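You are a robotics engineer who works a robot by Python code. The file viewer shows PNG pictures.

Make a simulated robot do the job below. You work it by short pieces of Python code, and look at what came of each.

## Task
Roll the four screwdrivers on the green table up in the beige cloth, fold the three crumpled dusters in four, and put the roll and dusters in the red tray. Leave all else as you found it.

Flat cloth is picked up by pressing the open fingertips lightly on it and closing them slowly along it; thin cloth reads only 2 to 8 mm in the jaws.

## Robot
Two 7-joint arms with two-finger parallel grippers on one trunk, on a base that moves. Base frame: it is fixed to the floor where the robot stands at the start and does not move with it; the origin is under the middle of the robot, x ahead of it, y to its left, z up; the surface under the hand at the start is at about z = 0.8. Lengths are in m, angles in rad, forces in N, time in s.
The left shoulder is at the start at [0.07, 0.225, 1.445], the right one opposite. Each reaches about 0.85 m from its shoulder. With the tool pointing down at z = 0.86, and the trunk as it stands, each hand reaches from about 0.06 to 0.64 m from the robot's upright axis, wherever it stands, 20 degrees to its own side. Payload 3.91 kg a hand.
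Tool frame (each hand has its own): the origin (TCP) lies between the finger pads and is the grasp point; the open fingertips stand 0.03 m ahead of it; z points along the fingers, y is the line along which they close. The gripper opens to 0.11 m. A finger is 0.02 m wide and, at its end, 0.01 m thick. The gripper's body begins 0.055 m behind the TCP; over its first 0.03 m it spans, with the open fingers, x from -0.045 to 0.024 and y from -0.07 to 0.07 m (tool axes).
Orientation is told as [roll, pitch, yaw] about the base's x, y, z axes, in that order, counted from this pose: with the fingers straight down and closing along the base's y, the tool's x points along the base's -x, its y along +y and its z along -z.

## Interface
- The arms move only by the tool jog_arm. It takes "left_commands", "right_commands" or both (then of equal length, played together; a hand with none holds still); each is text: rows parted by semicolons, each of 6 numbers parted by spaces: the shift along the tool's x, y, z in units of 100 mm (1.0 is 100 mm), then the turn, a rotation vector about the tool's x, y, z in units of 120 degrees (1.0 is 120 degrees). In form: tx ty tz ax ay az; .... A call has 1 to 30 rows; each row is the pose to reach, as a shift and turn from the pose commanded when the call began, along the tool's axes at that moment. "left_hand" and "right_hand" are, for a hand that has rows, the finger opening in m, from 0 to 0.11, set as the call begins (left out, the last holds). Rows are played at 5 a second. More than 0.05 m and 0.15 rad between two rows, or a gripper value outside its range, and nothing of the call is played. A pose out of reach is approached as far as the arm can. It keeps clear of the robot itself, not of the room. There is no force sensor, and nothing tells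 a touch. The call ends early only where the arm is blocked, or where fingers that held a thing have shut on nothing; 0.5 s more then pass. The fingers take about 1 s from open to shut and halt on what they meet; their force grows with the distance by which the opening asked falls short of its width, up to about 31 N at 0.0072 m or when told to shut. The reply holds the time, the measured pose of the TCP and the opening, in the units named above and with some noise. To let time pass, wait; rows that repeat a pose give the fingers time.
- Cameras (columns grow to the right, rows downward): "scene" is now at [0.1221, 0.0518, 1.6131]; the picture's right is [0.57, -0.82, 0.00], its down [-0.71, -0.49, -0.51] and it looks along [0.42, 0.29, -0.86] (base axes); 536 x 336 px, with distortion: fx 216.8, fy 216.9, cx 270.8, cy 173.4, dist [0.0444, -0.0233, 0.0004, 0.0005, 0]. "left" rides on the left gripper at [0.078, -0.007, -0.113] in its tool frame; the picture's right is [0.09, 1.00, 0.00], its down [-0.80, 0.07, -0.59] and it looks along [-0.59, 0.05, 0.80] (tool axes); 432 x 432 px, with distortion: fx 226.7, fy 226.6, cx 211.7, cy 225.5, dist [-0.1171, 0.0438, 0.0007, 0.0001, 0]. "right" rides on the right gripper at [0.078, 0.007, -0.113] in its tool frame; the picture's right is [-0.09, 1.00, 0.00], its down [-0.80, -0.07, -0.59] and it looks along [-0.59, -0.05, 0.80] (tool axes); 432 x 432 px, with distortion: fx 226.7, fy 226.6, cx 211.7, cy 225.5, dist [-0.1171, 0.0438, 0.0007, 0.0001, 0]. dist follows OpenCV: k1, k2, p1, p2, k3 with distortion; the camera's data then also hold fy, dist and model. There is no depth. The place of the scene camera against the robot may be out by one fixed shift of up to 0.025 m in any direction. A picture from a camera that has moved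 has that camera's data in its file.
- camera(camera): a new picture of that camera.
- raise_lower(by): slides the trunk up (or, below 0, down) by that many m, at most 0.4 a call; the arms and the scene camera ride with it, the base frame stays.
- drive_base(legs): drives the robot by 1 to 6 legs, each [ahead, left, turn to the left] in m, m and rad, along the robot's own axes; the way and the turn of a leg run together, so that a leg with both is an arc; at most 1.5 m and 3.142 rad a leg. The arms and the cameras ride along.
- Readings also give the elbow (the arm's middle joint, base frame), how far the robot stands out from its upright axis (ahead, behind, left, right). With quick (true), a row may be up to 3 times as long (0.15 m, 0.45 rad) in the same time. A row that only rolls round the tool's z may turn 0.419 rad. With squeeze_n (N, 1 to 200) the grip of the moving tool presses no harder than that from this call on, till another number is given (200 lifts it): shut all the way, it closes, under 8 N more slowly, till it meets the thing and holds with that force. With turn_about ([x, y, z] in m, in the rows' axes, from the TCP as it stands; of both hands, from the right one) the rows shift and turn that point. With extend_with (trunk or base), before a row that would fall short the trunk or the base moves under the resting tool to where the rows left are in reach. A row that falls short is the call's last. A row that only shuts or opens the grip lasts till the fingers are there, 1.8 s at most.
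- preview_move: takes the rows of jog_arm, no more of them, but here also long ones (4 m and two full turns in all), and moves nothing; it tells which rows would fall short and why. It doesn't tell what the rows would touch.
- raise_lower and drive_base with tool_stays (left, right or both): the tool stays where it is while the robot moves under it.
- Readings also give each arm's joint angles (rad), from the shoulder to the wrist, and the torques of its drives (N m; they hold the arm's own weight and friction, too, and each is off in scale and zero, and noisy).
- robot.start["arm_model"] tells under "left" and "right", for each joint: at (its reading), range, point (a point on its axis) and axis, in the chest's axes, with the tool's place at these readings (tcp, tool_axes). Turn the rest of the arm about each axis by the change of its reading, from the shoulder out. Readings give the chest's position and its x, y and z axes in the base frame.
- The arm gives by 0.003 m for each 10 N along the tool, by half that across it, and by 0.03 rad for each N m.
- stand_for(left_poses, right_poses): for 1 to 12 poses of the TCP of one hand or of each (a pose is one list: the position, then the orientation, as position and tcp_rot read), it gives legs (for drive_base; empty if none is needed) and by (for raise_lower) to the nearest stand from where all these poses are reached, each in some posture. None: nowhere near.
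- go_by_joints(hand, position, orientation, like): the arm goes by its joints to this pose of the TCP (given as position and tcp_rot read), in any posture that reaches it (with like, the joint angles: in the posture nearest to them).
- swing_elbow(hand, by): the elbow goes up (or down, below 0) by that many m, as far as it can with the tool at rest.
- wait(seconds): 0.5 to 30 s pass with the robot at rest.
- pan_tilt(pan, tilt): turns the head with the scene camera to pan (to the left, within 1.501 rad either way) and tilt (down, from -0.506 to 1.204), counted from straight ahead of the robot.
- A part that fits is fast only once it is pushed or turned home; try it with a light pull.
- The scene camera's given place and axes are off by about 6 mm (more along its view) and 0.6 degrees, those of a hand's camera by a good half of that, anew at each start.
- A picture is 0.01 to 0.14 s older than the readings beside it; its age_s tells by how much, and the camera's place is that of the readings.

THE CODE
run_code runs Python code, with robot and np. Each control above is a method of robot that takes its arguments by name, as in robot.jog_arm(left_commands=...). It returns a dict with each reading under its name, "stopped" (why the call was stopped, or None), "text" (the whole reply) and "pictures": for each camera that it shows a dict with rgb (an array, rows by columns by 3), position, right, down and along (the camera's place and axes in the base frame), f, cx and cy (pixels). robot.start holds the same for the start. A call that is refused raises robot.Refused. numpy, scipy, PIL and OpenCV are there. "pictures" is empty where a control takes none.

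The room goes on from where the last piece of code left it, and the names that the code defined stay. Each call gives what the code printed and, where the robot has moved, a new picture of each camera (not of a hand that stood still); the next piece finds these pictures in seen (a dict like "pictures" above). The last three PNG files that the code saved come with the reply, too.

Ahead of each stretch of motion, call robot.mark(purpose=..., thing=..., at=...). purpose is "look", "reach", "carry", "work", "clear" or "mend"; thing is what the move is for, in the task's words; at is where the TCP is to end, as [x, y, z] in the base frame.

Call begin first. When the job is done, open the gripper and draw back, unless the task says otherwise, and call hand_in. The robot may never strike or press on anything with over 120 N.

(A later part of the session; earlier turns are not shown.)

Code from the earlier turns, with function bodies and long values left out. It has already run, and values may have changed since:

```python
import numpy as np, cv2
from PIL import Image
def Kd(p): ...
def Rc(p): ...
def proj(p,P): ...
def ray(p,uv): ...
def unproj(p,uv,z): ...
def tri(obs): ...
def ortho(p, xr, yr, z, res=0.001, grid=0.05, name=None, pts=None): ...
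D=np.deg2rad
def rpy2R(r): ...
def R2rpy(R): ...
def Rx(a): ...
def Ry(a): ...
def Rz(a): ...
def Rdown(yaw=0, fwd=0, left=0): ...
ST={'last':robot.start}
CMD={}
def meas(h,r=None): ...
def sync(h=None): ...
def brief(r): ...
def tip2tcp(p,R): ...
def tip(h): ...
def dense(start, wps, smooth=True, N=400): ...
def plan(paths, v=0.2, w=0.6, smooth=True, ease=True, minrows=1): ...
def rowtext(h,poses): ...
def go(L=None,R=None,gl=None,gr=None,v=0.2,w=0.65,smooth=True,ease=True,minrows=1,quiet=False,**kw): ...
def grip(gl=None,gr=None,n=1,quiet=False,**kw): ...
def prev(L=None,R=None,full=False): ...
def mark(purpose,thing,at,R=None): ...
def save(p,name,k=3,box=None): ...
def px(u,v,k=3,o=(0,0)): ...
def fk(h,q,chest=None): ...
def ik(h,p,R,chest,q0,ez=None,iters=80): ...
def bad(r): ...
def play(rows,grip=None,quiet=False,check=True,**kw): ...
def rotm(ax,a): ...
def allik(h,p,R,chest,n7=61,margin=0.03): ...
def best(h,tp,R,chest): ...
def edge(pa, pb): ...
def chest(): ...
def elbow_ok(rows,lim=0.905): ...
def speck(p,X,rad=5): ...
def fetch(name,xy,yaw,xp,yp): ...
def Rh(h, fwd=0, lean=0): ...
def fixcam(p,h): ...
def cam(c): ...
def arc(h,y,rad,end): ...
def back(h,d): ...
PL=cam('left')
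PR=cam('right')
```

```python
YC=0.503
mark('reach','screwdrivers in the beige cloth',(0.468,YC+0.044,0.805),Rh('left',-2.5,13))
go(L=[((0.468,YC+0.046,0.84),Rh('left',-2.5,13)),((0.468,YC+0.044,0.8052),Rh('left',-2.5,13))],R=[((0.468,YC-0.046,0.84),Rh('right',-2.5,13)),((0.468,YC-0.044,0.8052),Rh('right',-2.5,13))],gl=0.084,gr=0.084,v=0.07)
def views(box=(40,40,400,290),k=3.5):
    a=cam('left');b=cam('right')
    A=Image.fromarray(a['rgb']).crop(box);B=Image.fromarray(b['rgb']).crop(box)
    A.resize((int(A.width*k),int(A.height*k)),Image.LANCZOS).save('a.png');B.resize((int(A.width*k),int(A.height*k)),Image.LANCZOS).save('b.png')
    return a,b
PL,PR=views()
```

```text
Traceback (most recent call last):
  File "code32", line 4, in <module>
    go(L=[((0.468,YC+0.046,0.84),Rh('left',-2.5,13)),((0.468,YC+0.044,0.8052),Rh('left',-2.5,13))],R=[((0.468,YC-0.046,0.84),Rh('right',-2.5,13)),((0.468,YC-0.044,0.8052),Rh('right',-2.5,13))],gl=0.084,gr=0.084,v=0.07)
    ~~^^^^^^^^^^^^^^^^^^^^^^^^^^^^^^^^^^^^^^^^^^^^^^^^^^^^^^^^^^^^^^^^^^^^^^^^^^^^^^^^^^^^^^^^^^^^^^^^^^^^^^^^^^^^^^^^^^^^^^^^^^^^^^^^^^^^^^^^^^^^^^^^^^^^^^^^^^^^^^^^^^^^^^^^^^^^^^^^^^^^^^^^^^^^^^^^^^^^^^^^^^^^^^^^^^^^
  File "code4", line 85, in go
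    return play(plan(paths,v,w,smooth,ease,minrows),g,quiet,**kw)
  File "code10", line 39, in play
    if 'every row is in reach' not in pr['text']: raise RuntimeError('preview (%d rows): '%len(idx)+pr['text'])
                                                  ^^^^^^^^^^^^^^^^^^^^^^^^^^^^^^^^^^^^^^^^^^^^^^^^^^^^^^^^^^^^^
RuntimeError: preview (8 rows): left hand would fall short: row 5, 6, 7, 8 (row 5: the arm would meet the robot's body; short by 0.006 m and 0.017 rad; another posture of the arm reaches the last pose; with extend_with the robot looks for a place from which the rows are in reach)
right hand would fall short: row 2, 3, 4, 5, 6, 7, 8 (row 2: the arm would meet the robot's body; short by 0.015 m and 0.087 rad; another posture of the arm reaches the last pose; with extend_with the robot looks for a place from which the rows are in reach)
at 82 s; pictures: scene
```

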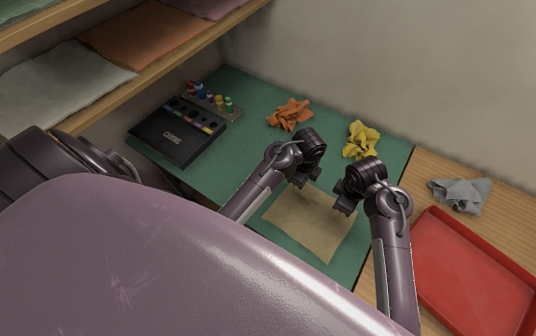

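```python
def ok(L=None,R=None,v=0.2):
    paths={}
    if L is not None: paths['left']=L
    if R is not None: paths['right']=R
    rows=plan(paths,v); n=len(next(iter(rows.values())))
    idx=np.unique(np.round(np.linspace(0,n-1,min(n,30))).astype(int))
    t=robot.preview_move(**{h+'_commands':rowtext(h,[rows[h][i] for i in idx]) for h in rows})['text']
    return 'OK' if 'every row is in reach' in t else '[%d] '%len(idx)+' | '.join(l[:150] for l in t.split('\n'))
for dy,ln in ((0.044,13),(0.044,20),(0.05,13),(0.056,8),(0.056,13),(0.06,0)):
    Lw=[((0.468,YC+0.07,0.85),Rh('left',2,ln/2)),((0.468,YC+dy,0.8052),Rh('left',-2.5,ln))]
    Rw=[((0.468,YC-0.07,0.85),Rh('right',2,ln/2)),((0.468,YC-dy,0.8052),Rh('right',-2.5,ln))]
    print(dy,ln,'\n  L',ok(L=Lw),'\n  R',ok(R=Rw),'\n  both',ok(Lw,Rw))
```

```text
0.044 13 
  L [4] left hand would fall short: row 3, 4 (row 3: the arm would meet the robot's body; short by 0.023 m and 0.052 rad; another posture of the arm reaches t 
  R [4] right hand would fall short: row 2, 3, 4 (row 2: the arm would meet the robot's body; short by 0.027 m and 0.105 rad; another posture of the arm reach 
  both [4] left hand would fall short: row 3, 4 (row 3: the arm would meet the robot's body; short by 0.024 m and 0.07 rad; another posture of the arm reaches th | right hand would fall short: row 2, 3, 4 (row 2: the arm would meet the robot's body; short by 0.027 m and 0.105 rad; another posture of the arm reach
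0.044 20 
  L [5] left hand would fall short: row 3, 4, 5 (row 3: the arm would meet the robot's body; short by 0.01 m and 0.052 rad; another posture of the arm reaches 
  R [5] right hand would fall short: row 2, 3, 4, 5 (row 2: the arm would meet the robot's body; short by 0.02 m and 0.087 rad; another posture of the arm rea 
  both [5] left hand would fall short: row 3, 4, 5 (row 3: the arm would meet the robot's body; short by 0.01 m and 0.052 rad; another posture of the arm reaches | right hand would fall short: row 2, 3, 4, 5 (row 2: the arm would meet the robot's body; short by 0.02 m and 0.087 rad; another posture of the arm rea
0.05 13 
  L [4] left hand would fall short: row 3, 4 (row 3: the arm would meet the robot's body; short by 0.021 m and 0.052 rad; another posture of the arm reaches t 
  R [4] right hand would fall short: row 2, 3, 4 (row 2: the arm would meet the robot's body; short by 0.026 m and 0.087 rad; another posture of the arm reach 
  both [4] left hand would fall short: row 3, 4 (row 3: the arm would meet the robot's body; short by 0.021 m and 0.052 rad; another posture of the arm reaches t | right hand would fall short: row 2, 3, 4 (row 2: the arm would meet the robot's body; short by 0.026 m and 0.087 rad; another posture of the arm reach
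0.056 8 
  L OK 
  R [4] right hand would fall short: row 2, 3, 4 (row 2: the arm would meet the robot's body; short by 0.019 m and 0.052 rad; another posture of the arm reach 
  both [4] right hand would fall short: row 2, 3, 4 (row 2: the arm would meet the robot's body; short by 0.019 m and 0.052 rad; another posture of the arm reach
0.056 13 
  L [4] left hand would fall short: row 3, 4 (row 3: the arm would meet the robot's body; short by 0.02 m and 0.052 rad; another posture of the arm reaches th 
  R [4] right hand would fall short: row 2, 3, 4 (row 2: the arm would meet the robot's body; short by 0.026 m and 0.087 rad; another posture of the arm reach 
  both [4] left hand would fall short: row 3, 4 (row 3: the arm would meet the robot's body; short by 0.02 m and 0.052 rad; another posture of the arm reaches th | right hand would fall short: row 2, 3, 4 (row 2: the arm would meet the robot's body; short by 0.026 m and 0.087 rad; another posture of the arm reach
0.06 0 
  L OK 
  R [4] right hand would fall short: row 2, 3, 4 (row 2: the arm would meet the robot's body; short by 0.004 m and 0.0 rad; another posture of the arm reaches 
  both [4] right hand would fall short: row 2, 3, 4 (row 2: the arm would meet the robot's body; short by 0.003 m and 0.0 rad; another posture of the arm reaches
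at 82 s; pictures: scene
```

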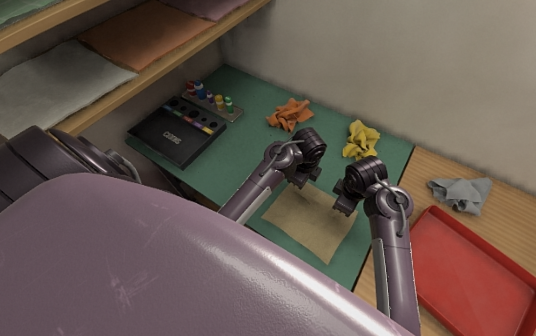

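```python
def lst(h,tp,Rm,step=2,c=None):
    s=[x for x in allik(h,tip2tcp(tp,Rm),Rm,chest() if c is None else c) if x[0][0]>-0.9 and x[0][2]<0.6]
    for q,E,m in s[::step]: print('  ',h[0],q.round(2),E.round(2),round(m,2))
    return s
for f,z in ((-2.5,0.85),(-20,0.83),(62,0.83)):
    print(f)
    lst('left',(0.462,YC+0.046,z),Rh('left',f,13),3); lst('right',(0.462,YC-0.046,z),Rh('right',f,13),3)
```

```text
-2.5
   l [ 0.23 -0.08 -0.27  1.41  1.3  -1.8  -2.57] [0.16 0.61 1.06] 0.17
   l [ 0.15 -0.13 -0.17  1.5   0.91 -1.74 -2.28] [0.13 0.6  1.06] 0.27
   l [ 0.1  -0.17 -0.07  1.57  0.51 -1.72 -1.98] [0.12 0.59 1.05] 0.24
   l [ 0.07 -0.21  0.04  1.61  0.1  -1.72 -1.68] [0.11 0.58 1.05] 0.19
   l [ 0.08 -0.26  0.16  1.59 -0.31 -1.72 -1.39] [0.12 0.57 1.05] 0.15
   l [ 0.13 -0.3   0.29  1.55 -0.72 -1.74 -1.09] [0.13 0.56 1.06] 0.1
   l [ 0.21 -0.32  0.4   1.46 -1.1  -1.76 -0.79] [0.15 0.56 1.07] 0.09
   l [ 0.68  0.56 -0.9   1.39 -1.41 -0.5   0.5 ] [0.25 0.79 1.15] 0.06
   l [ 1.23  0.66 -1.78  1.48 -1.   -0.04  0.79] [0.3  0.81 1.26] 0.47
   l [ 1.6   0.5  -2.37  1.56 -0.61  0.18  1.09] [0.34 0.77 1.34] 0.2
   r [ 1.65 -0.07 -2.52  1.35 -0.41  0.3   1.58] [0.37 0.23 1.35] 0.05
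   r [ 1.46  0.1  -2.16  1.32 -0.76  0.14  1.29] [0.37 0.18 1.3 ] 0.4
   r [ 1.19  0.2  -1.72  1.23 -1.06 -0.12  0.99] [0.35 0.15 1.23] 0.4
   r [ 0.86  0.17 -1.15  1.14 -1.31 -0.54  0.69] [0.3  0.16 1.16] 0.16
   r [ 0.45 -0.14 -0.31  1.1  -1.42 -1.32  0.2 ] [0.22 0.24 1.09] 0.04
   r [ 0.34 -0.23 -0.16  1.18 -1.24 -1.5  -0.1 ] [0.19 0.27 1.08] 0.17
   r [ 0.26 -0.27 -0.14  1.27 -0.96 -1.56 -0.4 ] [0.16 0.28 1.07] 0.13
   r [ 0.2  -0.28 -0.18  1.34 -0.63 -1.58 -0.69] [0.15 0.28 1.07] 0.12
   r [ 0.16 -0.29 -0.25  1.37 -0.28 -1.58 -0.99] [0.14 0.28 1.07] 0.12
   r [ 0.15 -0.29 -0.31  1.38  0.08 -1.58 -1.29] [0.13 0.28 1.07] 0.11
   r [ 0.17 -0.31 -0.37  1.36  0.44 -1.58 -1.58] [0.14 0.29 1.07] 0.09
   r [ 0.21 -0.33 -0.41  1.32  0.79 -1.58 -1.88] [0.15 0.3  1.07] 0.07
-20
   l [ 0.42 -0.08 -0.25  1.05  1.08 -1.96 -2.38] [0.21 0.61 1.08] 0.05
   l [ 0.35 -0.12 -0.12  1.15  0.71 -1.9  -2.08] [0.19 0.6  1.07] 0.11
   l [ 0.31 -0.16  0.01  1.22  0.32 -1.88 -1.78] [0.18 0.59 1.07] 0.13
   l [ 0.3  -0.21  0.15  1.25 -0.09 -1.88 -1.48] [0.18 0.58 1.07] 0.13
   l [ 0.34 -0.24  0.29  1.19 -0.48 -1.88 -1.19] [0.19 0.58 1.08] 0.13
   l [ 0.4  -0.27  0.45  1.11 -0.87 -1.92 -0.89] [0.2  0.57 1.08] 0.09
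   l [ 1.07  0.37 -1.47  0.88 -1.4   0.06  0.5 ] [0.32 0.73 1.21] 0.06
   l [ 1.33  0.36 -2.07  1.05 -1.05  0.48  0.79] [0.35 0.73 1.27] 0.42
   l [ 1.5   0.28 -2.44  1.17 -0.67  0.66  1.09] [0.36 0.71 1.31] 0.12
   r [ 1.46 -0.15 -2.53  0.93 -0.49  0.78  1.48] [0.36 0.25 1.29] 0.04
   r [ 1.36 -0.11 -2.29  0.83 -0.83  0.68  1.19] [0.36 0.24 1.27] 0.28
   r [ 1.24 -0.1  -1.98  0.67 -1.13  0.48  0.89] [0.35 0.24 1.24] 0.3
   r [ 1.11 -0.15 -1.58  0.44 -1.35  0.14  0.59] [0.33 0.26 1.21] 0.12
   r [ 0.98 -0.18 -0.87  0.29 -1.42 -0.56  0.3 ] [0.32 0.26 1.19] 0.04
   r [ 0.74 -0.23 -0.1   0.47 -1.32 -1.36 -0.  ] [0.28 0.26 1.14] 0.14
   r [ 0.59 -0.31  0.1   0.69 -1.09 -1.62 -0.3 ] [0.24 0.28 1.12] 0.09
   r [ 0.49 -0.35  0.09  0.84 -0.78 -1.68 -0.59] [0.22 0.29 1.11] 0.05
62
   l [-0.49 -0.27  0.15  1.71 -0.38 -0.18 -1.78] [-0.05  0.57  1.08] 0.14
   l [-0.49  0.08 -0.16  1.73 -0.07 -0.14 -1.48] [-0.05  0.66  1.07] 0.48
   l [-0.38  0.41 -0.49  1.72  0.25 -0.16 -1.19] [-0.02  0.75  1.08] 0.78
   l [-0.12  0.67 -0.94  1.69  0.54 -0.24 -0.89] [0.05 0.81 1.1 ] 0.82
   l [ 0.35  0.8  -1.59  1.66  0.81 -0.42 -0.59] [0.15 0.84 1.13] 0.65
   l [ 0.84  0.69 -2.27  1.63  1.03 -0.66 -0.3 ] [0.24 0.82 1.17] 0.3
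   r [ 1.05  0.08 -2.53  1.44  0.78 -1.18  0.2 ] [0.32 0.18 1.18] 0.04
   r [ 0.91  0.17 -2.37  1.41  0.93 -1.06 -0.1 ] [0.3  0.16 1.15] 0.2
   r [ 0.71  0.26 -2.1   1.39  0.99 -0.88 -0.4 ] [0.25 0.13 1.12] 0.46
   r [ 0.45  0.31 -1.74  1.41  0.96 -0.66 -0.69] [0.19 0.12 1.08] 0.51
   r [ 0.15  0.28 -1.33  1.45  0.83 -0.44 -0.99] [0.12 0.13 1.05] 0.63
   r [-0.12  0.13 -0.93  1.47  0.63 -0.24 -1.29] [0.05 0.17 1.05] 0.53
   r [-0.32 -0.08 -0.61  1.5   0.39 -0.12 -1.58] [-0.01  0.23  1.05] 0.32
   r [-0.45 -0.33 -0.32  1.52  0.12 -0.06 -1.88] [-0.04  0.3   1.08] 0.07
at 82 s; pictures: none, as the robot has not moved
```

```python
c=chest()+[0,0,0.07]
for h,y in (('left',0.574),('right',0.4335)):
    print('now',h); lst(h,(0.45,y,0.88),Rh(h,5,0),3,c)
for f,z,x in ((-2.5,0.805,0.468),(-20,0.81,0.44)):
    print(f)
    lst('left',(x,YC+0.046,z),Rh('left',f,13),3,c); lst('right',(x,YC-0.046,z),Rh('right',f,13),3,c)
```

```text
now left
   l [ 0.13 -0.36 -0.03  1.44  1.36 -1.2  -2.87] [0.13 0.54 1.14] 0.04
   l [ 0.08 -0.18 -0.23  1.47  1.24 -1.38 -2.57] [0.11 0.58 1.12] 0.22
   l [ 0.04 -0.08 -0.3   1.53  1.   -1.46 -2.28] [0.1  0.61 1.12] 0.32
   l [-0.   -0.03 -0.29  1.58  0.7  -1.48 -1.98] [0.09 0.63 1.12] 0.37
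   l [-0.03  0.   -0.26  1.62  0.37 -1.5  -1.68] [0.08 0.64 1.11] 0.41
   l [-0.04  0.03 -0.2   1.63  0.02 -1.5  -1.39] [0.08 0.65 1.11] 0.43
   l [-0.03  0.04 -0.15  1.62 -0.33 -1.5  -1.09] [0.08 0.65 1.11] 0.44
   l [ 0.01  0.06 -0.12  1.58 -0.66 -1.48 -0.79] [0.09 0.66 1.12] 0.47
   l [ 0.07  0.09 -0.11  1.54 -0.97 -1.46 -0.5 ] [0.11 0.67 1.12] 0.5
   l [ 0.14  0.15 -0.16  1.48 -1.22 -1.4  -0.2 ] [0.13 0.69 1.12] 0.25
   l [ 0.25  0.29 -0.35  1.44 -1.36 -1.24  0.1 ] [0.16 0.72 1.14] 0.1
   l [ 0.48  0.51 -0.78  1.44 -1.33 -0.92  0.4 ] [0.21 0.78 1.18] 0.14
   l [ 0.9   0.64 -1.43  1.5  -1.15 -0.56  0.69] [0.27 0.81 1.26] 0.31
   l [ 1.34  0.54 -2.09  1.55 -0.88 -0.26  0.99] [0.33 0.78 1.34] 0.48
now right
   r [ 1.54 -0.17 -2.48  1.32 -0.67  0.08  1.58] [0.36 0.25 1.39] 0.08
   r [ 1.34  0.01 -2.13  1.25 -0.95 -0.14  1.29] [0.36 0.21 1.34] 0.41
   r [ 1.05  0.13 -1.65  1.19 -1.18 -0.5   0.99] [0.33 0.17 1.26] 0.29
   r [ 0.74  0.12 -1.16  1.15 -1.29 -0.9   0.69] [0.28 0.17 1.2 ] 0.18
   r [ 0.53  0.05 -0.81  1.16 -1.24 -1.2   0.4 ] [0.23 0.19 1.16] 0.23
   r [ 0.39  0.   -0.65  1.22 -1.06 -1.36  0.1 ] [0.2  0.2  1.14] 0.4
   r [ 0.29 -0.02 -0.58  1.29 -0.8  -1.44 -0.2 ] [0.17 0.21 1.13] 0.38
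   r [ 0.23 -0.04 -0.58  1.35 -0.5  -1.48 -0.5 ] [0.15 0.21 1.12] 0.36
   r [ 0.19 -0.05 -0.61  1.37 -0.17 -1.48 -0.79] [0.14 0.22 1.13] 0.35
   r [ 0.17 -0.08 -0.64  1.37  0.17 -1.48 -1.09] [0.14 0.23 1.13] 0.32
   r [ 0.17 -0.12 -0.67  1.35  0.5  -1.48 -1.39] [0.14 0.24 1.12] 0.28
   r [ 0.17 -0.19 -0.66  1.29  0.8  -1.44 -1.68] [0.14 0.26 1.13] 0.21
   r [ 0.18 -0.29 -0.6   1.22  1.05 -1.36 -1.98] [0.14 0.29 1.14] 0.11
-2.5
   l [ 0.27 -0.37  0.27  1.09  0.77 -1.28 -2.48] [0.16 0.54 1.15] 0.03
   l [ 0.21 -0.3   0.19  1.14  0.51 -1.34 -2.18] [0.15 0.56 1.14] 0.1
   l [ 0.16 -0.24  0.15  1.19  0.22 -1.38 -1.88] [0.14 0.57 1.13] 0.16
   l [ 0.15 -0.19  0.14  1.19 -0.09 -1.38 -1.58] [0.13 0.59 1.13] 0.21
   l [ 0.16 -0.13  0.12  1.16 -0.39 -1.36 -1.29] [0.14 0.61 1.12] 0.28
   l [ 0.19 -0.05  0.09  1.13 -0.67 -1.32 -0.99] [0.15 0.63 1.12] 0.35
   l [ 0.25  0.04 -0.02  1.06 -0.9  -1.22 -0.69] [0.16 0.65 1.13] 0.44
   l [ 0.33  0.17 -0.23  1.   -1.07 -1.04 -0.4 ] [0.19 0.69 1.14] 0.4
   l [ 0.47  0.32 -0.61  0.96 -1.12 -0.74 -0.1 ] [0.22 0.72 1.17] 0.34
   l [ 0.68  0.44 -1.09  1.   -1.07 -0.4   0.2 ] [0.25 0.75 1.2 ] 0.4
   l [ 0.94  0.47 -1.64  1.04 -0.9  -0.08  0.5 ] [0.29 0.76 1.25] 0.57
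   l [ 1.16  0.42 -2.09  1.13 -0.67  0.12  0.79] [0.33 0.75 1.29] 0.47
   l [ 1.33  0.29 -2.49  1.16 -0.39  0.26  1.09] [0.35 0.72 1.33] 0.08
   r [ 1.26 -0.15 -2.53  0.9  -0.42  0.32  1.39] [0.35 0.25 1.31] 0.04
   r [ 1.15 -0.06 -2.22  0.83 -0.66  0.2   1.09] [0.34 0.23 1.28] 0.34
   r [ 1.02 -0.01 -1.87  0.77 -0.85  0.    0.79] [0.32 0.21 1.25] 0.39
   r [ 0.87  0.01 -1.48  0.69 -0.96 -0.26  0.5 ] [0.3  0.21 1.22] 0.41
   r [ 0.71  0.   -1.06  0.69 -0.98 -0.58  0.2 ] [0.27 0.21 1.19] 0.4
   r [ 0.56 -0.04 -0.72  0.74 -0.9  -0.86 -0.1 ] [0.24 0.22 1.17] 0.36
   r [ 0.43 -0.1  -0.48  0.82 -0.75 -1.06 -0.4 ] [0.21 0.23 1.15] 0.3
   r [ 0.35 -0.16 -0.35  0.87 -0.52 -1.16 -0.69] [0.19 0.25 1.15] 0.24
   r [ 0.29 -0.23 -0.27  0.92 -0.27 -1.22 -0.99] [0.17 0.27 1.14] 0.17
   r [ 0.26 -0.3  -0.21  0.94  0.   -1.24 -1.29] [0.16 0.29 1.14] 0.1
-20
   l [ 0.66 -0.31  0.52  0.53  1.28 -1.18 -2.87] [0.26 0.56 1.2 ] 0.09
   l [ 0.5  -0.26  0.2   0.69  1.07 -1.46 -2.57] [0.23 0.57 1.17] 0.14
   l [ 0.39 -0.22  0.08  0.86  0.79 -1.58 -2.28] [0.2  0.58 1.15] 0.18
   l [ 0.32 -0.2   0.08  0.96  0.46 -1.62 -1.98] [0.18 0.59 1.14] 0.21
   l [ 0.3  -0.18  0.13  0.98  0.11 -1.62 -1.68] [0.18 0.59 1.14] 0.22
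   l [ 0.3  -0.16  0.18  0.98 -0.24 -1.62 -1.39] [0.18 0.6  1.14] 0.24
   l [ 0.34 -0.13  0.23  0.92 -0.58 -1.6  -1.09] [0.19 0.61 1.14] 0.27
   l [ 0.4  -0.07  0.22  0.79 -0.89 -1.54 -0.79] [0.21 0.62 1.15] 0.33
   l [ 0.49  0.01  0.1   0.64 -1.16 -1.4  -0.5 ] [0.23 0.65 1.16] 0.31
   l [ 0.65  0.12 -0.33  0.46 -1.32 -0.98 -0.2 ] [0.27 0.67 1.19] 0.14
   l [ 0.84  0.18 -1.08  0.44 -1.34 -0.3   0.1 ] [0.3  0.68 1.22] 0.12
   l [ 0.98  0.22 -1.67  0.59 -1.2   0.2   0.4 ] [0.32 0.69 1.25] 0.26
   l [ 1.12  0.23 -2.08  0.76 -0.96  0.48  0.69] [0.33 0.69 1.28] 0.48
   l [ 1.23  0.19 -2.41  0.88 -0.65  0.64  0.99] [0.34 0.69 1.3 ] 0.15
   r [ 1.12 -0.25 -2.53  0.54 -0.59  0.78  1.29] [0.32 0.28 1.28] 0.03
   r [ 1.02 -0.31 -2.38  0.29 -0.85  0.76  0.99] [0.3  0.3  1.25] 0.09
   r [ 0.59 -0.24 -0.14  0.45 -0.72 -1.28 -0.59] [0.25 0.27 1.18] 0.16
   r [ 0.48 -0.29 -0.06  0.61 -0.43 -1.4  -0.89] [0.22 0.28 1.17] 0.11
   r [ 0.44 -0.34 -0.05  0.68 -0.11 -1.44 -1.19] [0.21 0.29 1.17] 0.06
at 82 s; pictures: none, as the robot has not moved
```

```python
def extra(r): 
    e=[l for l in r['text'].split('\n') if not l.startswith(('left_','right_','chest','clock','head','stands','trunk','robot x','left joints','right joints'))]
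    if e: print(e)
mark('reach','screwdrivers in the beige cloth',CMD['left'][0])
r=robot.raise_lower(by=0.07,tool_stays='both'); ST['last']=r; sync(); extra(r); print(r['chest position'])
r=robot.swing_elbow(hand='right',by=0.13); ST['last']=r; extra(r)
r=robot.swing_elbow(hand='left',by=0.13); ST['last']=r; extra(r); sync(); brief(r)
for dy,ln in ((0.044,13),(0.044,20),(0.05,13),(0.056,8)):
    Lw=[((0.468,YC+dy+0.008,0.84),Rh('left',-1,ln)),((0.468,YC+dy,0.8052),Rh('left',-2.5,ln))]
    Rw=[((0.468,YC-dy-0.008,0.84),Rh('right',-1,ln)),((0.468,YC-dy,0.8052),Rh('right',-2.5,ln))]
    print(dy,ln,'both',ok(Lw,Rw))
```

```text
[0.0044, 0.4204, 1.4138]
t 88.4 stopped: None
  left [0.4476, 0.5747, 0.9096] [5.2, -0.1, -89.7] open 0.014 err mm [0.0, 0.0, 0.0] elbow [0.245, 0.803, 1.228] q [0.724, 0.618, -1.182, 1.499, -1.229, -0.698, 0.606]
  right [0.4488, 0.4336, 0.9096] [-5.0, 0.0, 90.0] open 0.014 err mm [0.0, 0.0, 0.0] elbow [0.322, 0.171, 1.251] q [0.997, 0.148, -1.566, 1.204, -1.206, -0.569, 0.948]
0.044 13 both OK
0.044 20 both OK
0.05 13 both OK
0.056 8 both OK
at 88 s; pictures: scene
```

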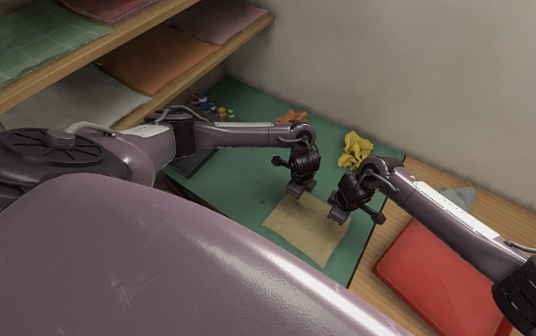

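```python
LN=15; DY=0.044
def views(box=(40,40,400,290),k=3.5):
    a=cam('left');b=cam('right')
    A=Image.fromarray(a['rgb']).crop(box);B=Image.fromarray(b['rgb']).crop(box)
    A.resize((int(A.width*k),int(A.height*k)),Image.LANCZOS).save('a.png');B.resize((int(A.width*k),int(A.height*k)),Image.LANCZOS).save('b.png')
    return a,b
mark('reach','screwdrivers in the beige cloth',(0.468,YC+DY,0.8055),Rh('left',-2.5,LN))
go(L=[((0.468,YC+DY+0.008,0.84),Rh('left',-1,LN)),((0.468,YC+DY,0.8055),Rh('left',-2.5,LN))],R=[((0.468,YC-DY-0.008,0.84),Rh('right',-1,LN)),((0.468,YC-DY,0.8055),Rh('right',-2.5,LN))],gl=0.084,gr=0.084,v=0.06)
PL,PR=views()
```

```text
t 91.2 stopped: None
  left [0.4688, 0.5555, 0.8338] [-2.4, -14.8, -89.5] open 0.0842 err mm [-0.5, 0.7, -0.7] elbow [0.253, 0.764, 1.207] q [0.695, 0.468, -1.159, 1.038, -1.037, -0.333, 0.236]
  right [0.4678, 0.4512, 0.8341] [2.4, -14.9, 89.5] open 0.0837 err mm [-1.5, -0.0, -0.4] elbow [0.304, 0.194, 1.2251] q [0.888, 0.072, -1.543, 0.803, -0.922, -0.213, 0.562]
at 91 s; pictures: scene, right, left, a.png, b.png
```

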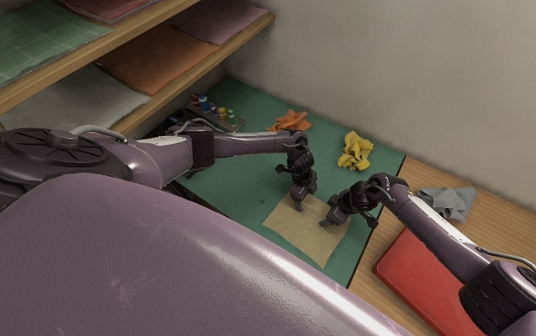

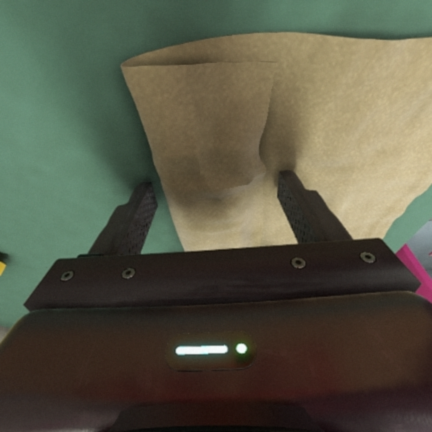

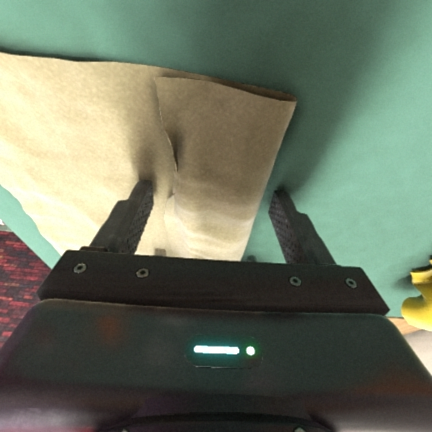

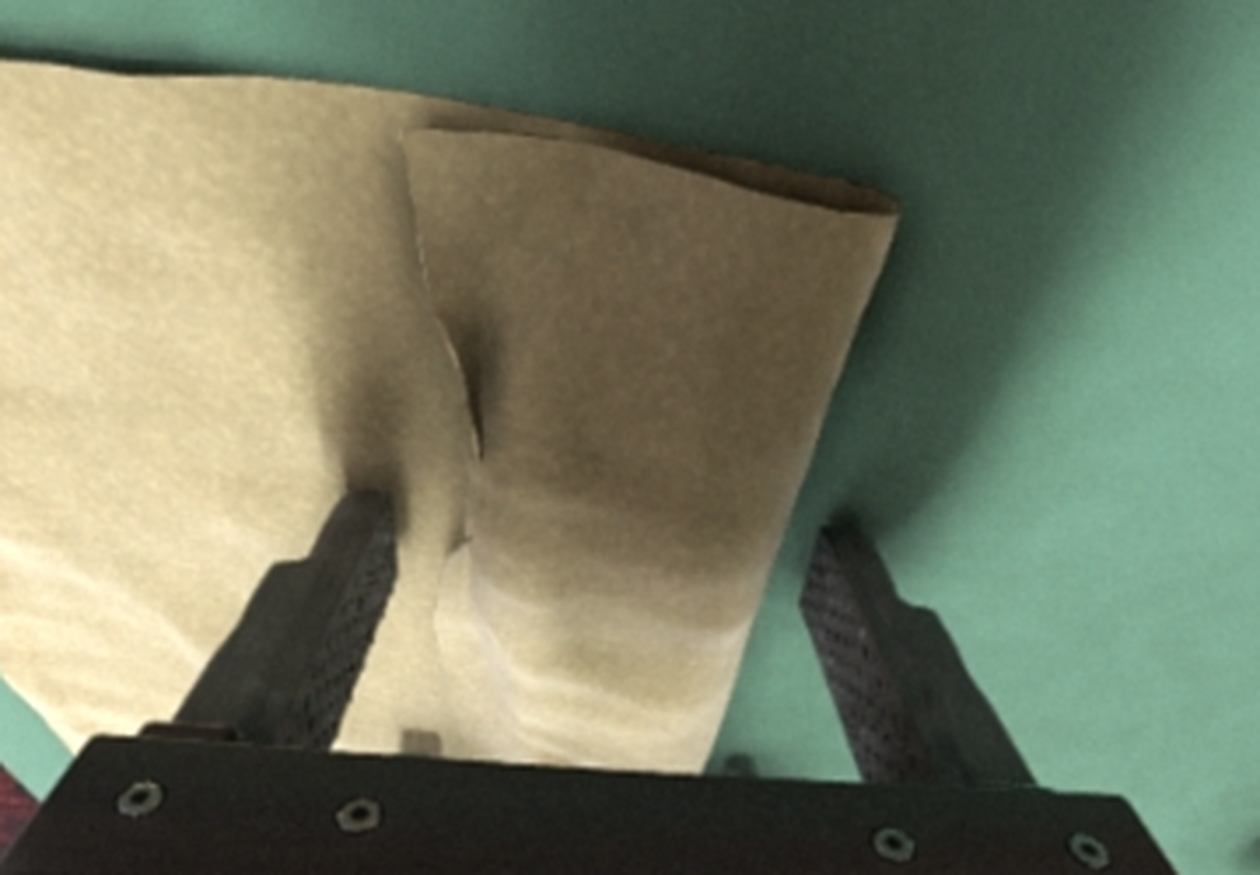

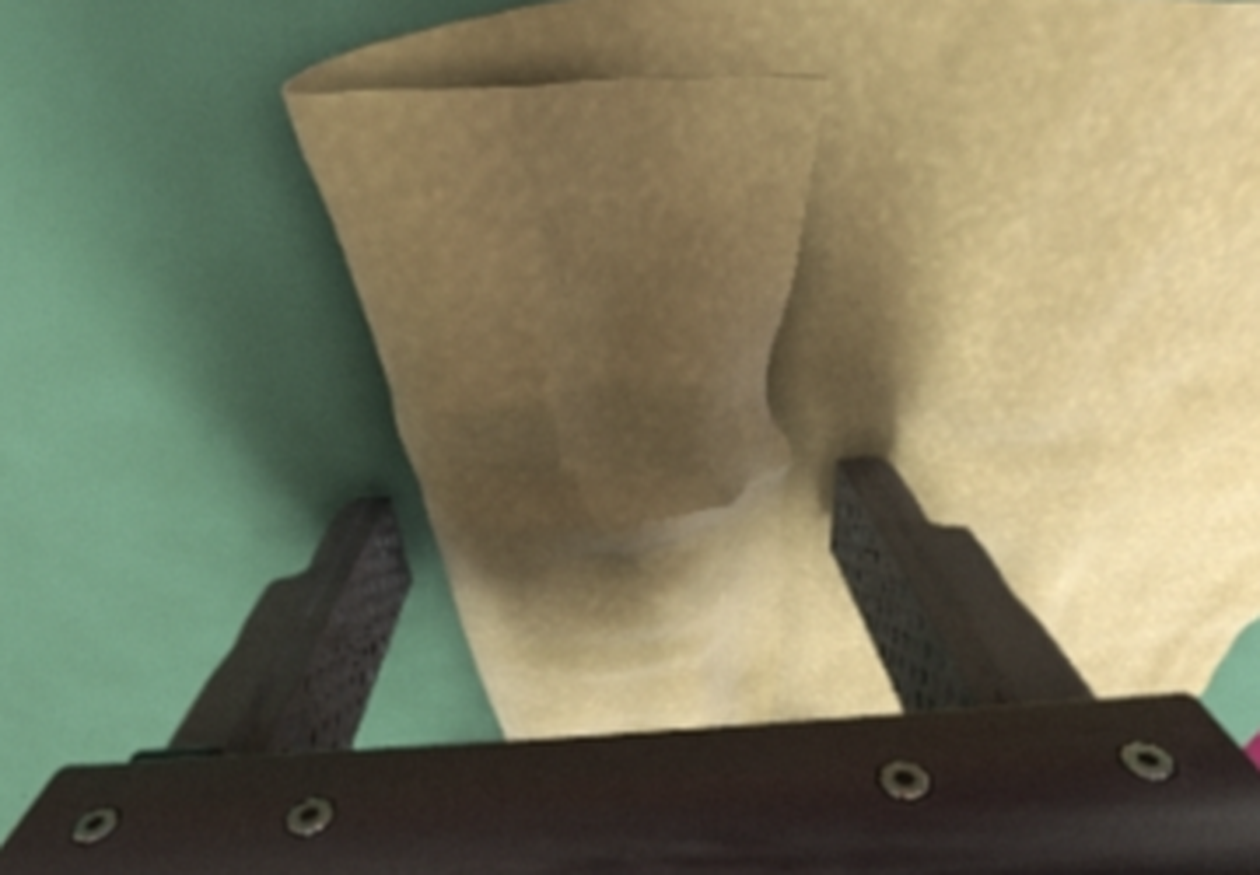

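```python
mark('work','gather the screwdrivers in the beige cloth',CMD['left'][0])
grip(gl=0.044,gr=0.044,squeeze_n=6)
PL,PR=views()
```

```text
t 96.9 stopped: None
  left [0.4694, 0.5551, 0.8342] [-2.7, -15.2, -89.4] open 0.0444 err mm [0.1, 0.3, -0.3] elbow [0.253, 0.763, 1.207] q [0.696, 0.466, -1.157, 1.03, -1.04, -0.326, 0.232]
  right [0.4686, 0.4505, 0.8347] [2.6, -14.7, 89.4] open 0.0421 err mm [-0.7, -0.7, 0.2] elbow [0.304, 0.195, 1.225] q [0.89, 0.066, -1.541, 0.794, -0.93, -0.213, 0.562]
at 97 s; pictures: scene, right, left, a.png, b.png
```

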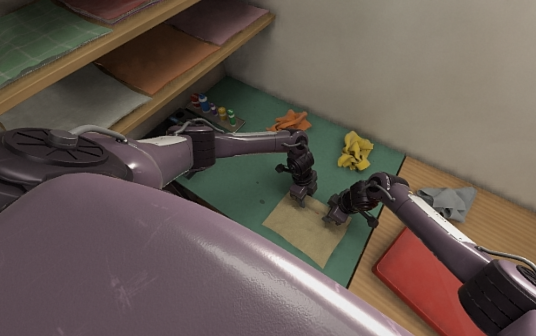

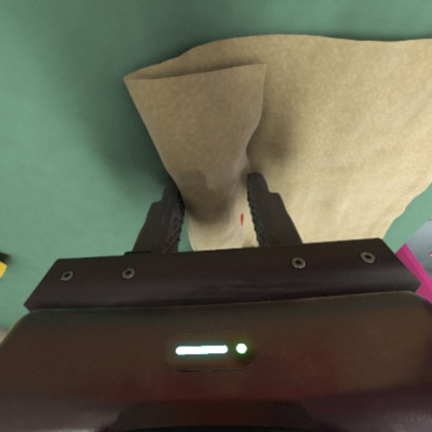

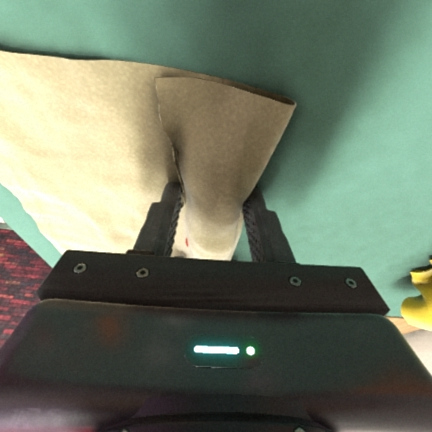

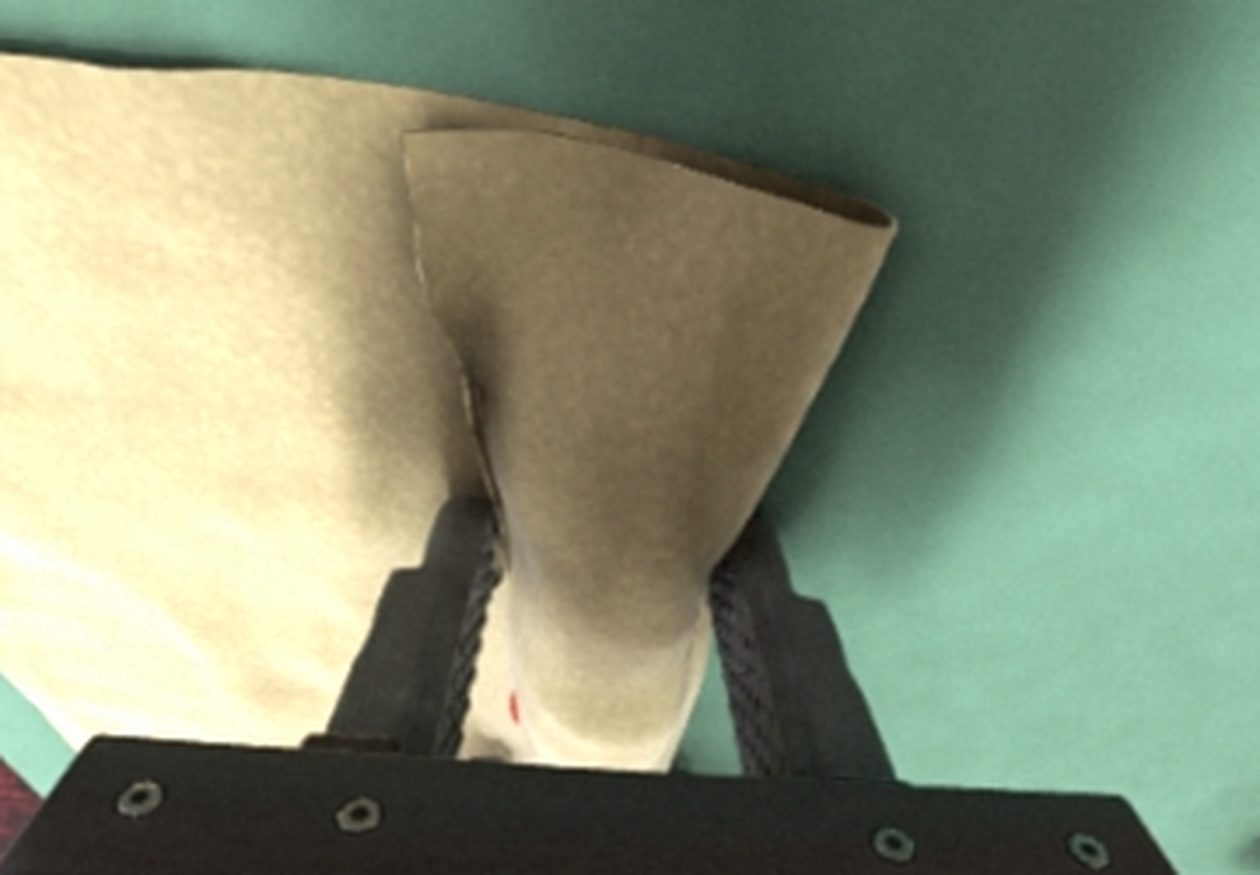

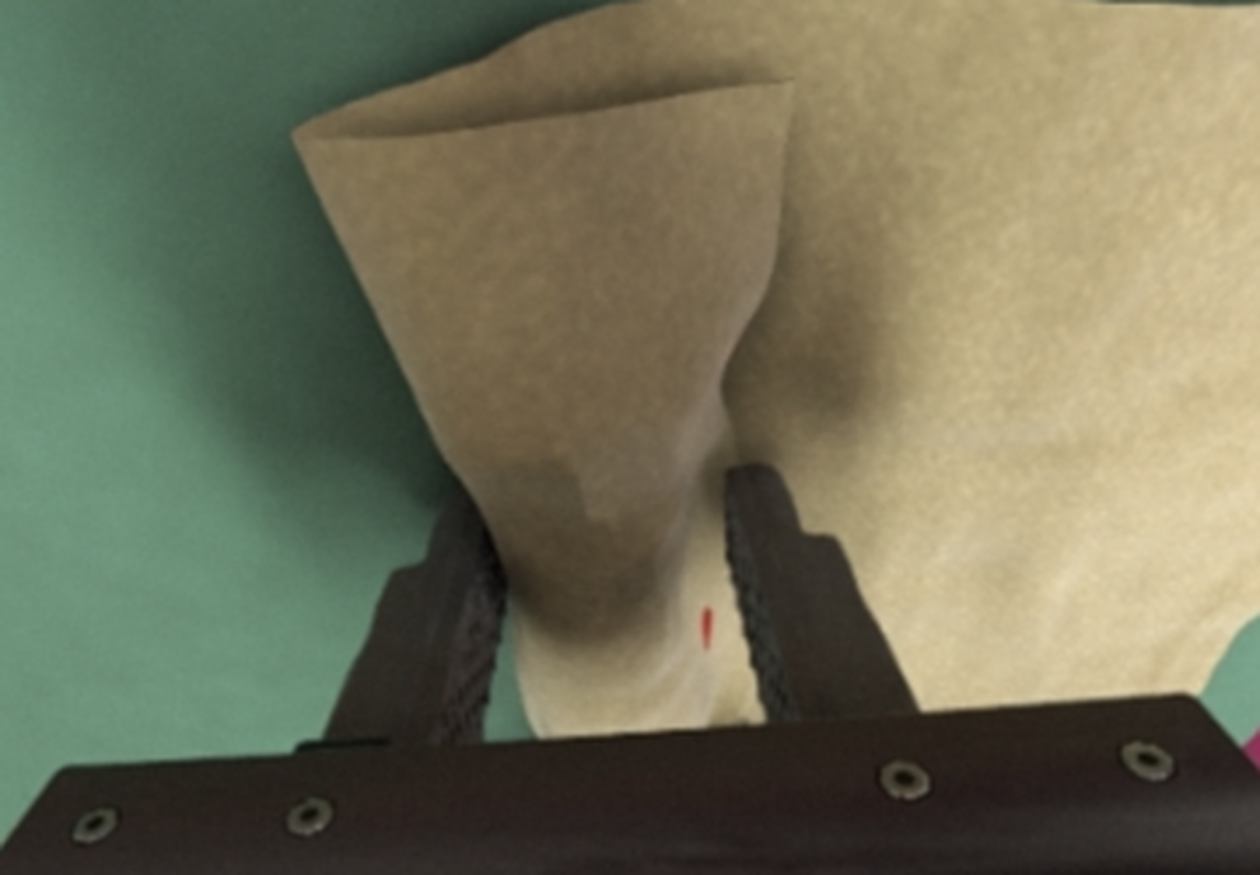

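```python
grip(gl=0.0,gr=0.0,squeeze_n=6)
PL,PR=views()
```

```text
t 100.1 stopped: None
  left [0.4693, 0.5547, 0.8345] [-2.7, -14.9, -89.4] open 0.0154 err mm [0.0, -0.1, 0.0] elbow [0.254, 0.762, 1.208] q [0.698, 0.463, -1.157, 1.028, -1.044, -0.332, 0.236]
  right [0.4678, 0.4511, 0.8352] [2.5, -14.9, 89.5] open 0.012 err mm [-1.5, -0.1, 0.7] elbow [0.304, 0.194, 1.225] q [0.888, 0.07, -1.539, 0.801, -0.927, -0.215, 0.56]
at 100 s; pictures: scene, right, left, a.png, b.png
```

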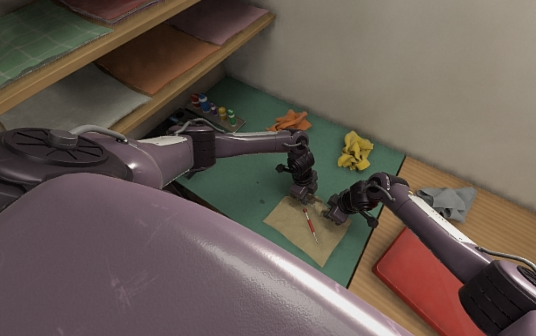

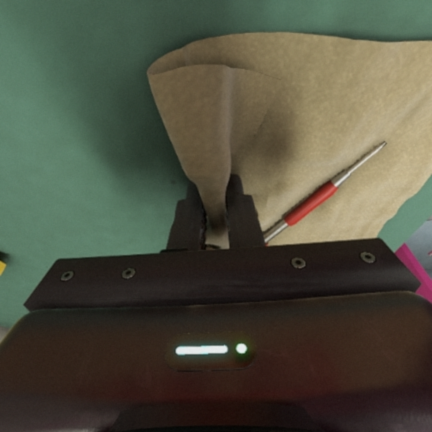

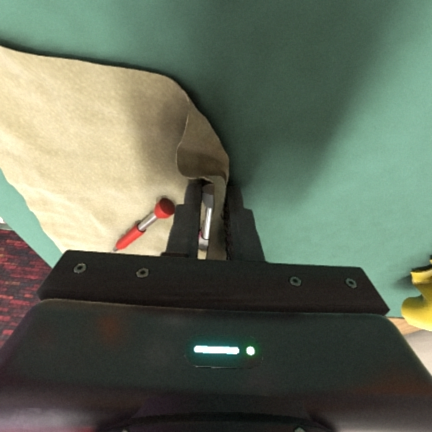

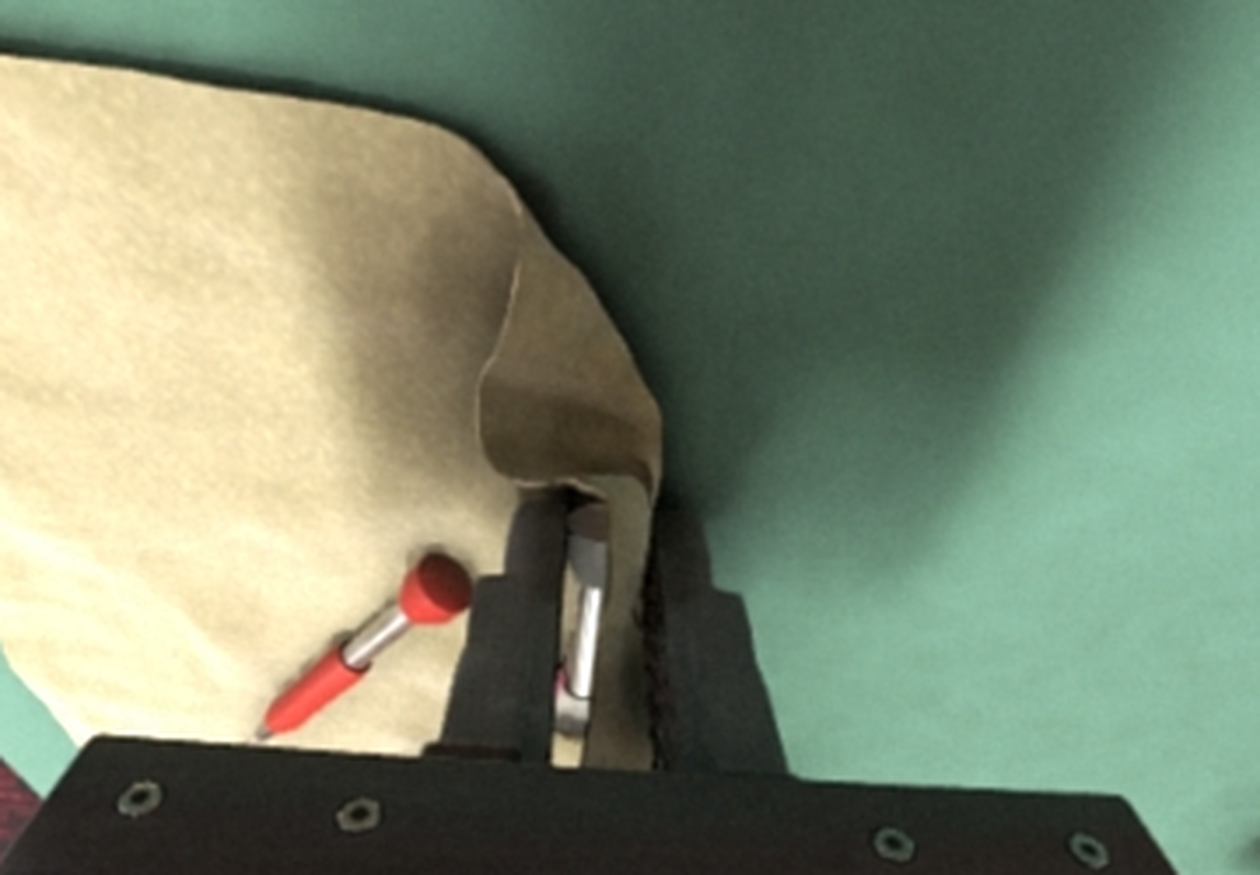

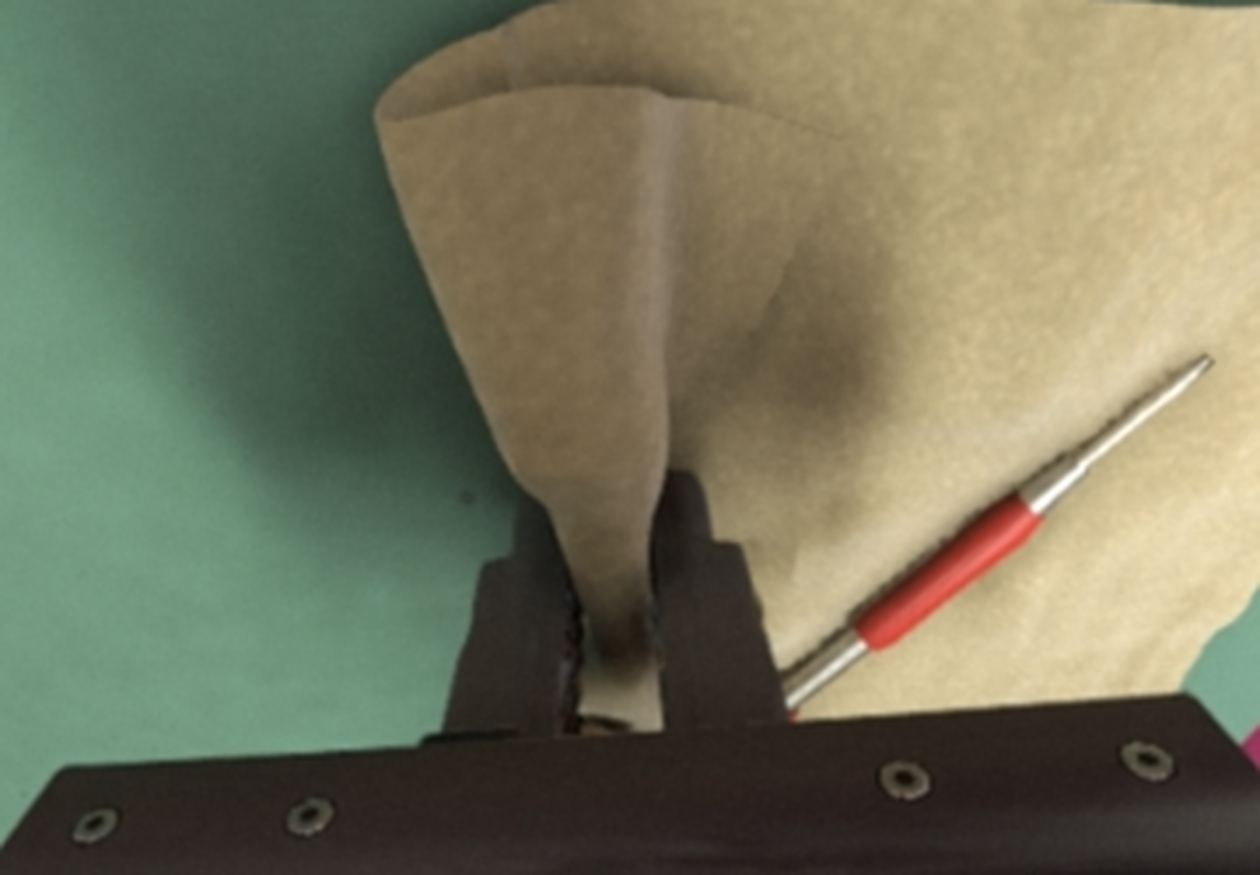

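```python
mark('mend','beige cloth',(0.46,0.59,0.92))
grip(gl=0.05,gr=0.05,squeeze_n=15,quiet=True)
go(L=[((0.468,YC+DY+0.01,0.85),Rh('left',-2,LN)),((0.45,0.575,0.90),Rh('left',0,3))],R=[((0.468,YC-DY-0.01,0.85),Rh('right',-2,LN)),((0.45,0.41,0.90),Rh('right',0,3))],v=0.12)
PL=cam('left');PR=cam('right')
ortho(PL,(0.28,0.58),(0.42,0.68),0.806,res=0.0003,grid=0.01,name='a.png')
ortho(PR,(0.28,0.58),(0.33,0.59),0.806,res=0.0003,grid=0.01,name='b.png')
save(cam('scene'),'c.png',7,(230,130,400,290))
```

```text
t 102.8 stopped: None
  left [0.4507, 0.5765, 0.9301] [-0.1, -2.8, -90.1] open 0.0504 err mm [0.7, -0.1, 0.1] elbow [0.259, 0.803, 1.243] q [0.803, 0.618, -1.19, 1.466, -1.333, -0.548, 0.644]
  right [0.449, 0.408, 0.9301] [-0.2, -3.0, 89.7] open 0.0499 err mm [-1.0, -0.4, 0.1] elbow [0.323, 0.14, 1.261] q [1.019, 0.251, -1.513, 1.285, -1.265, -0.457, 0.935]
at 103 s; pictures: scene, right, left, a.png, b.png, c.png
```

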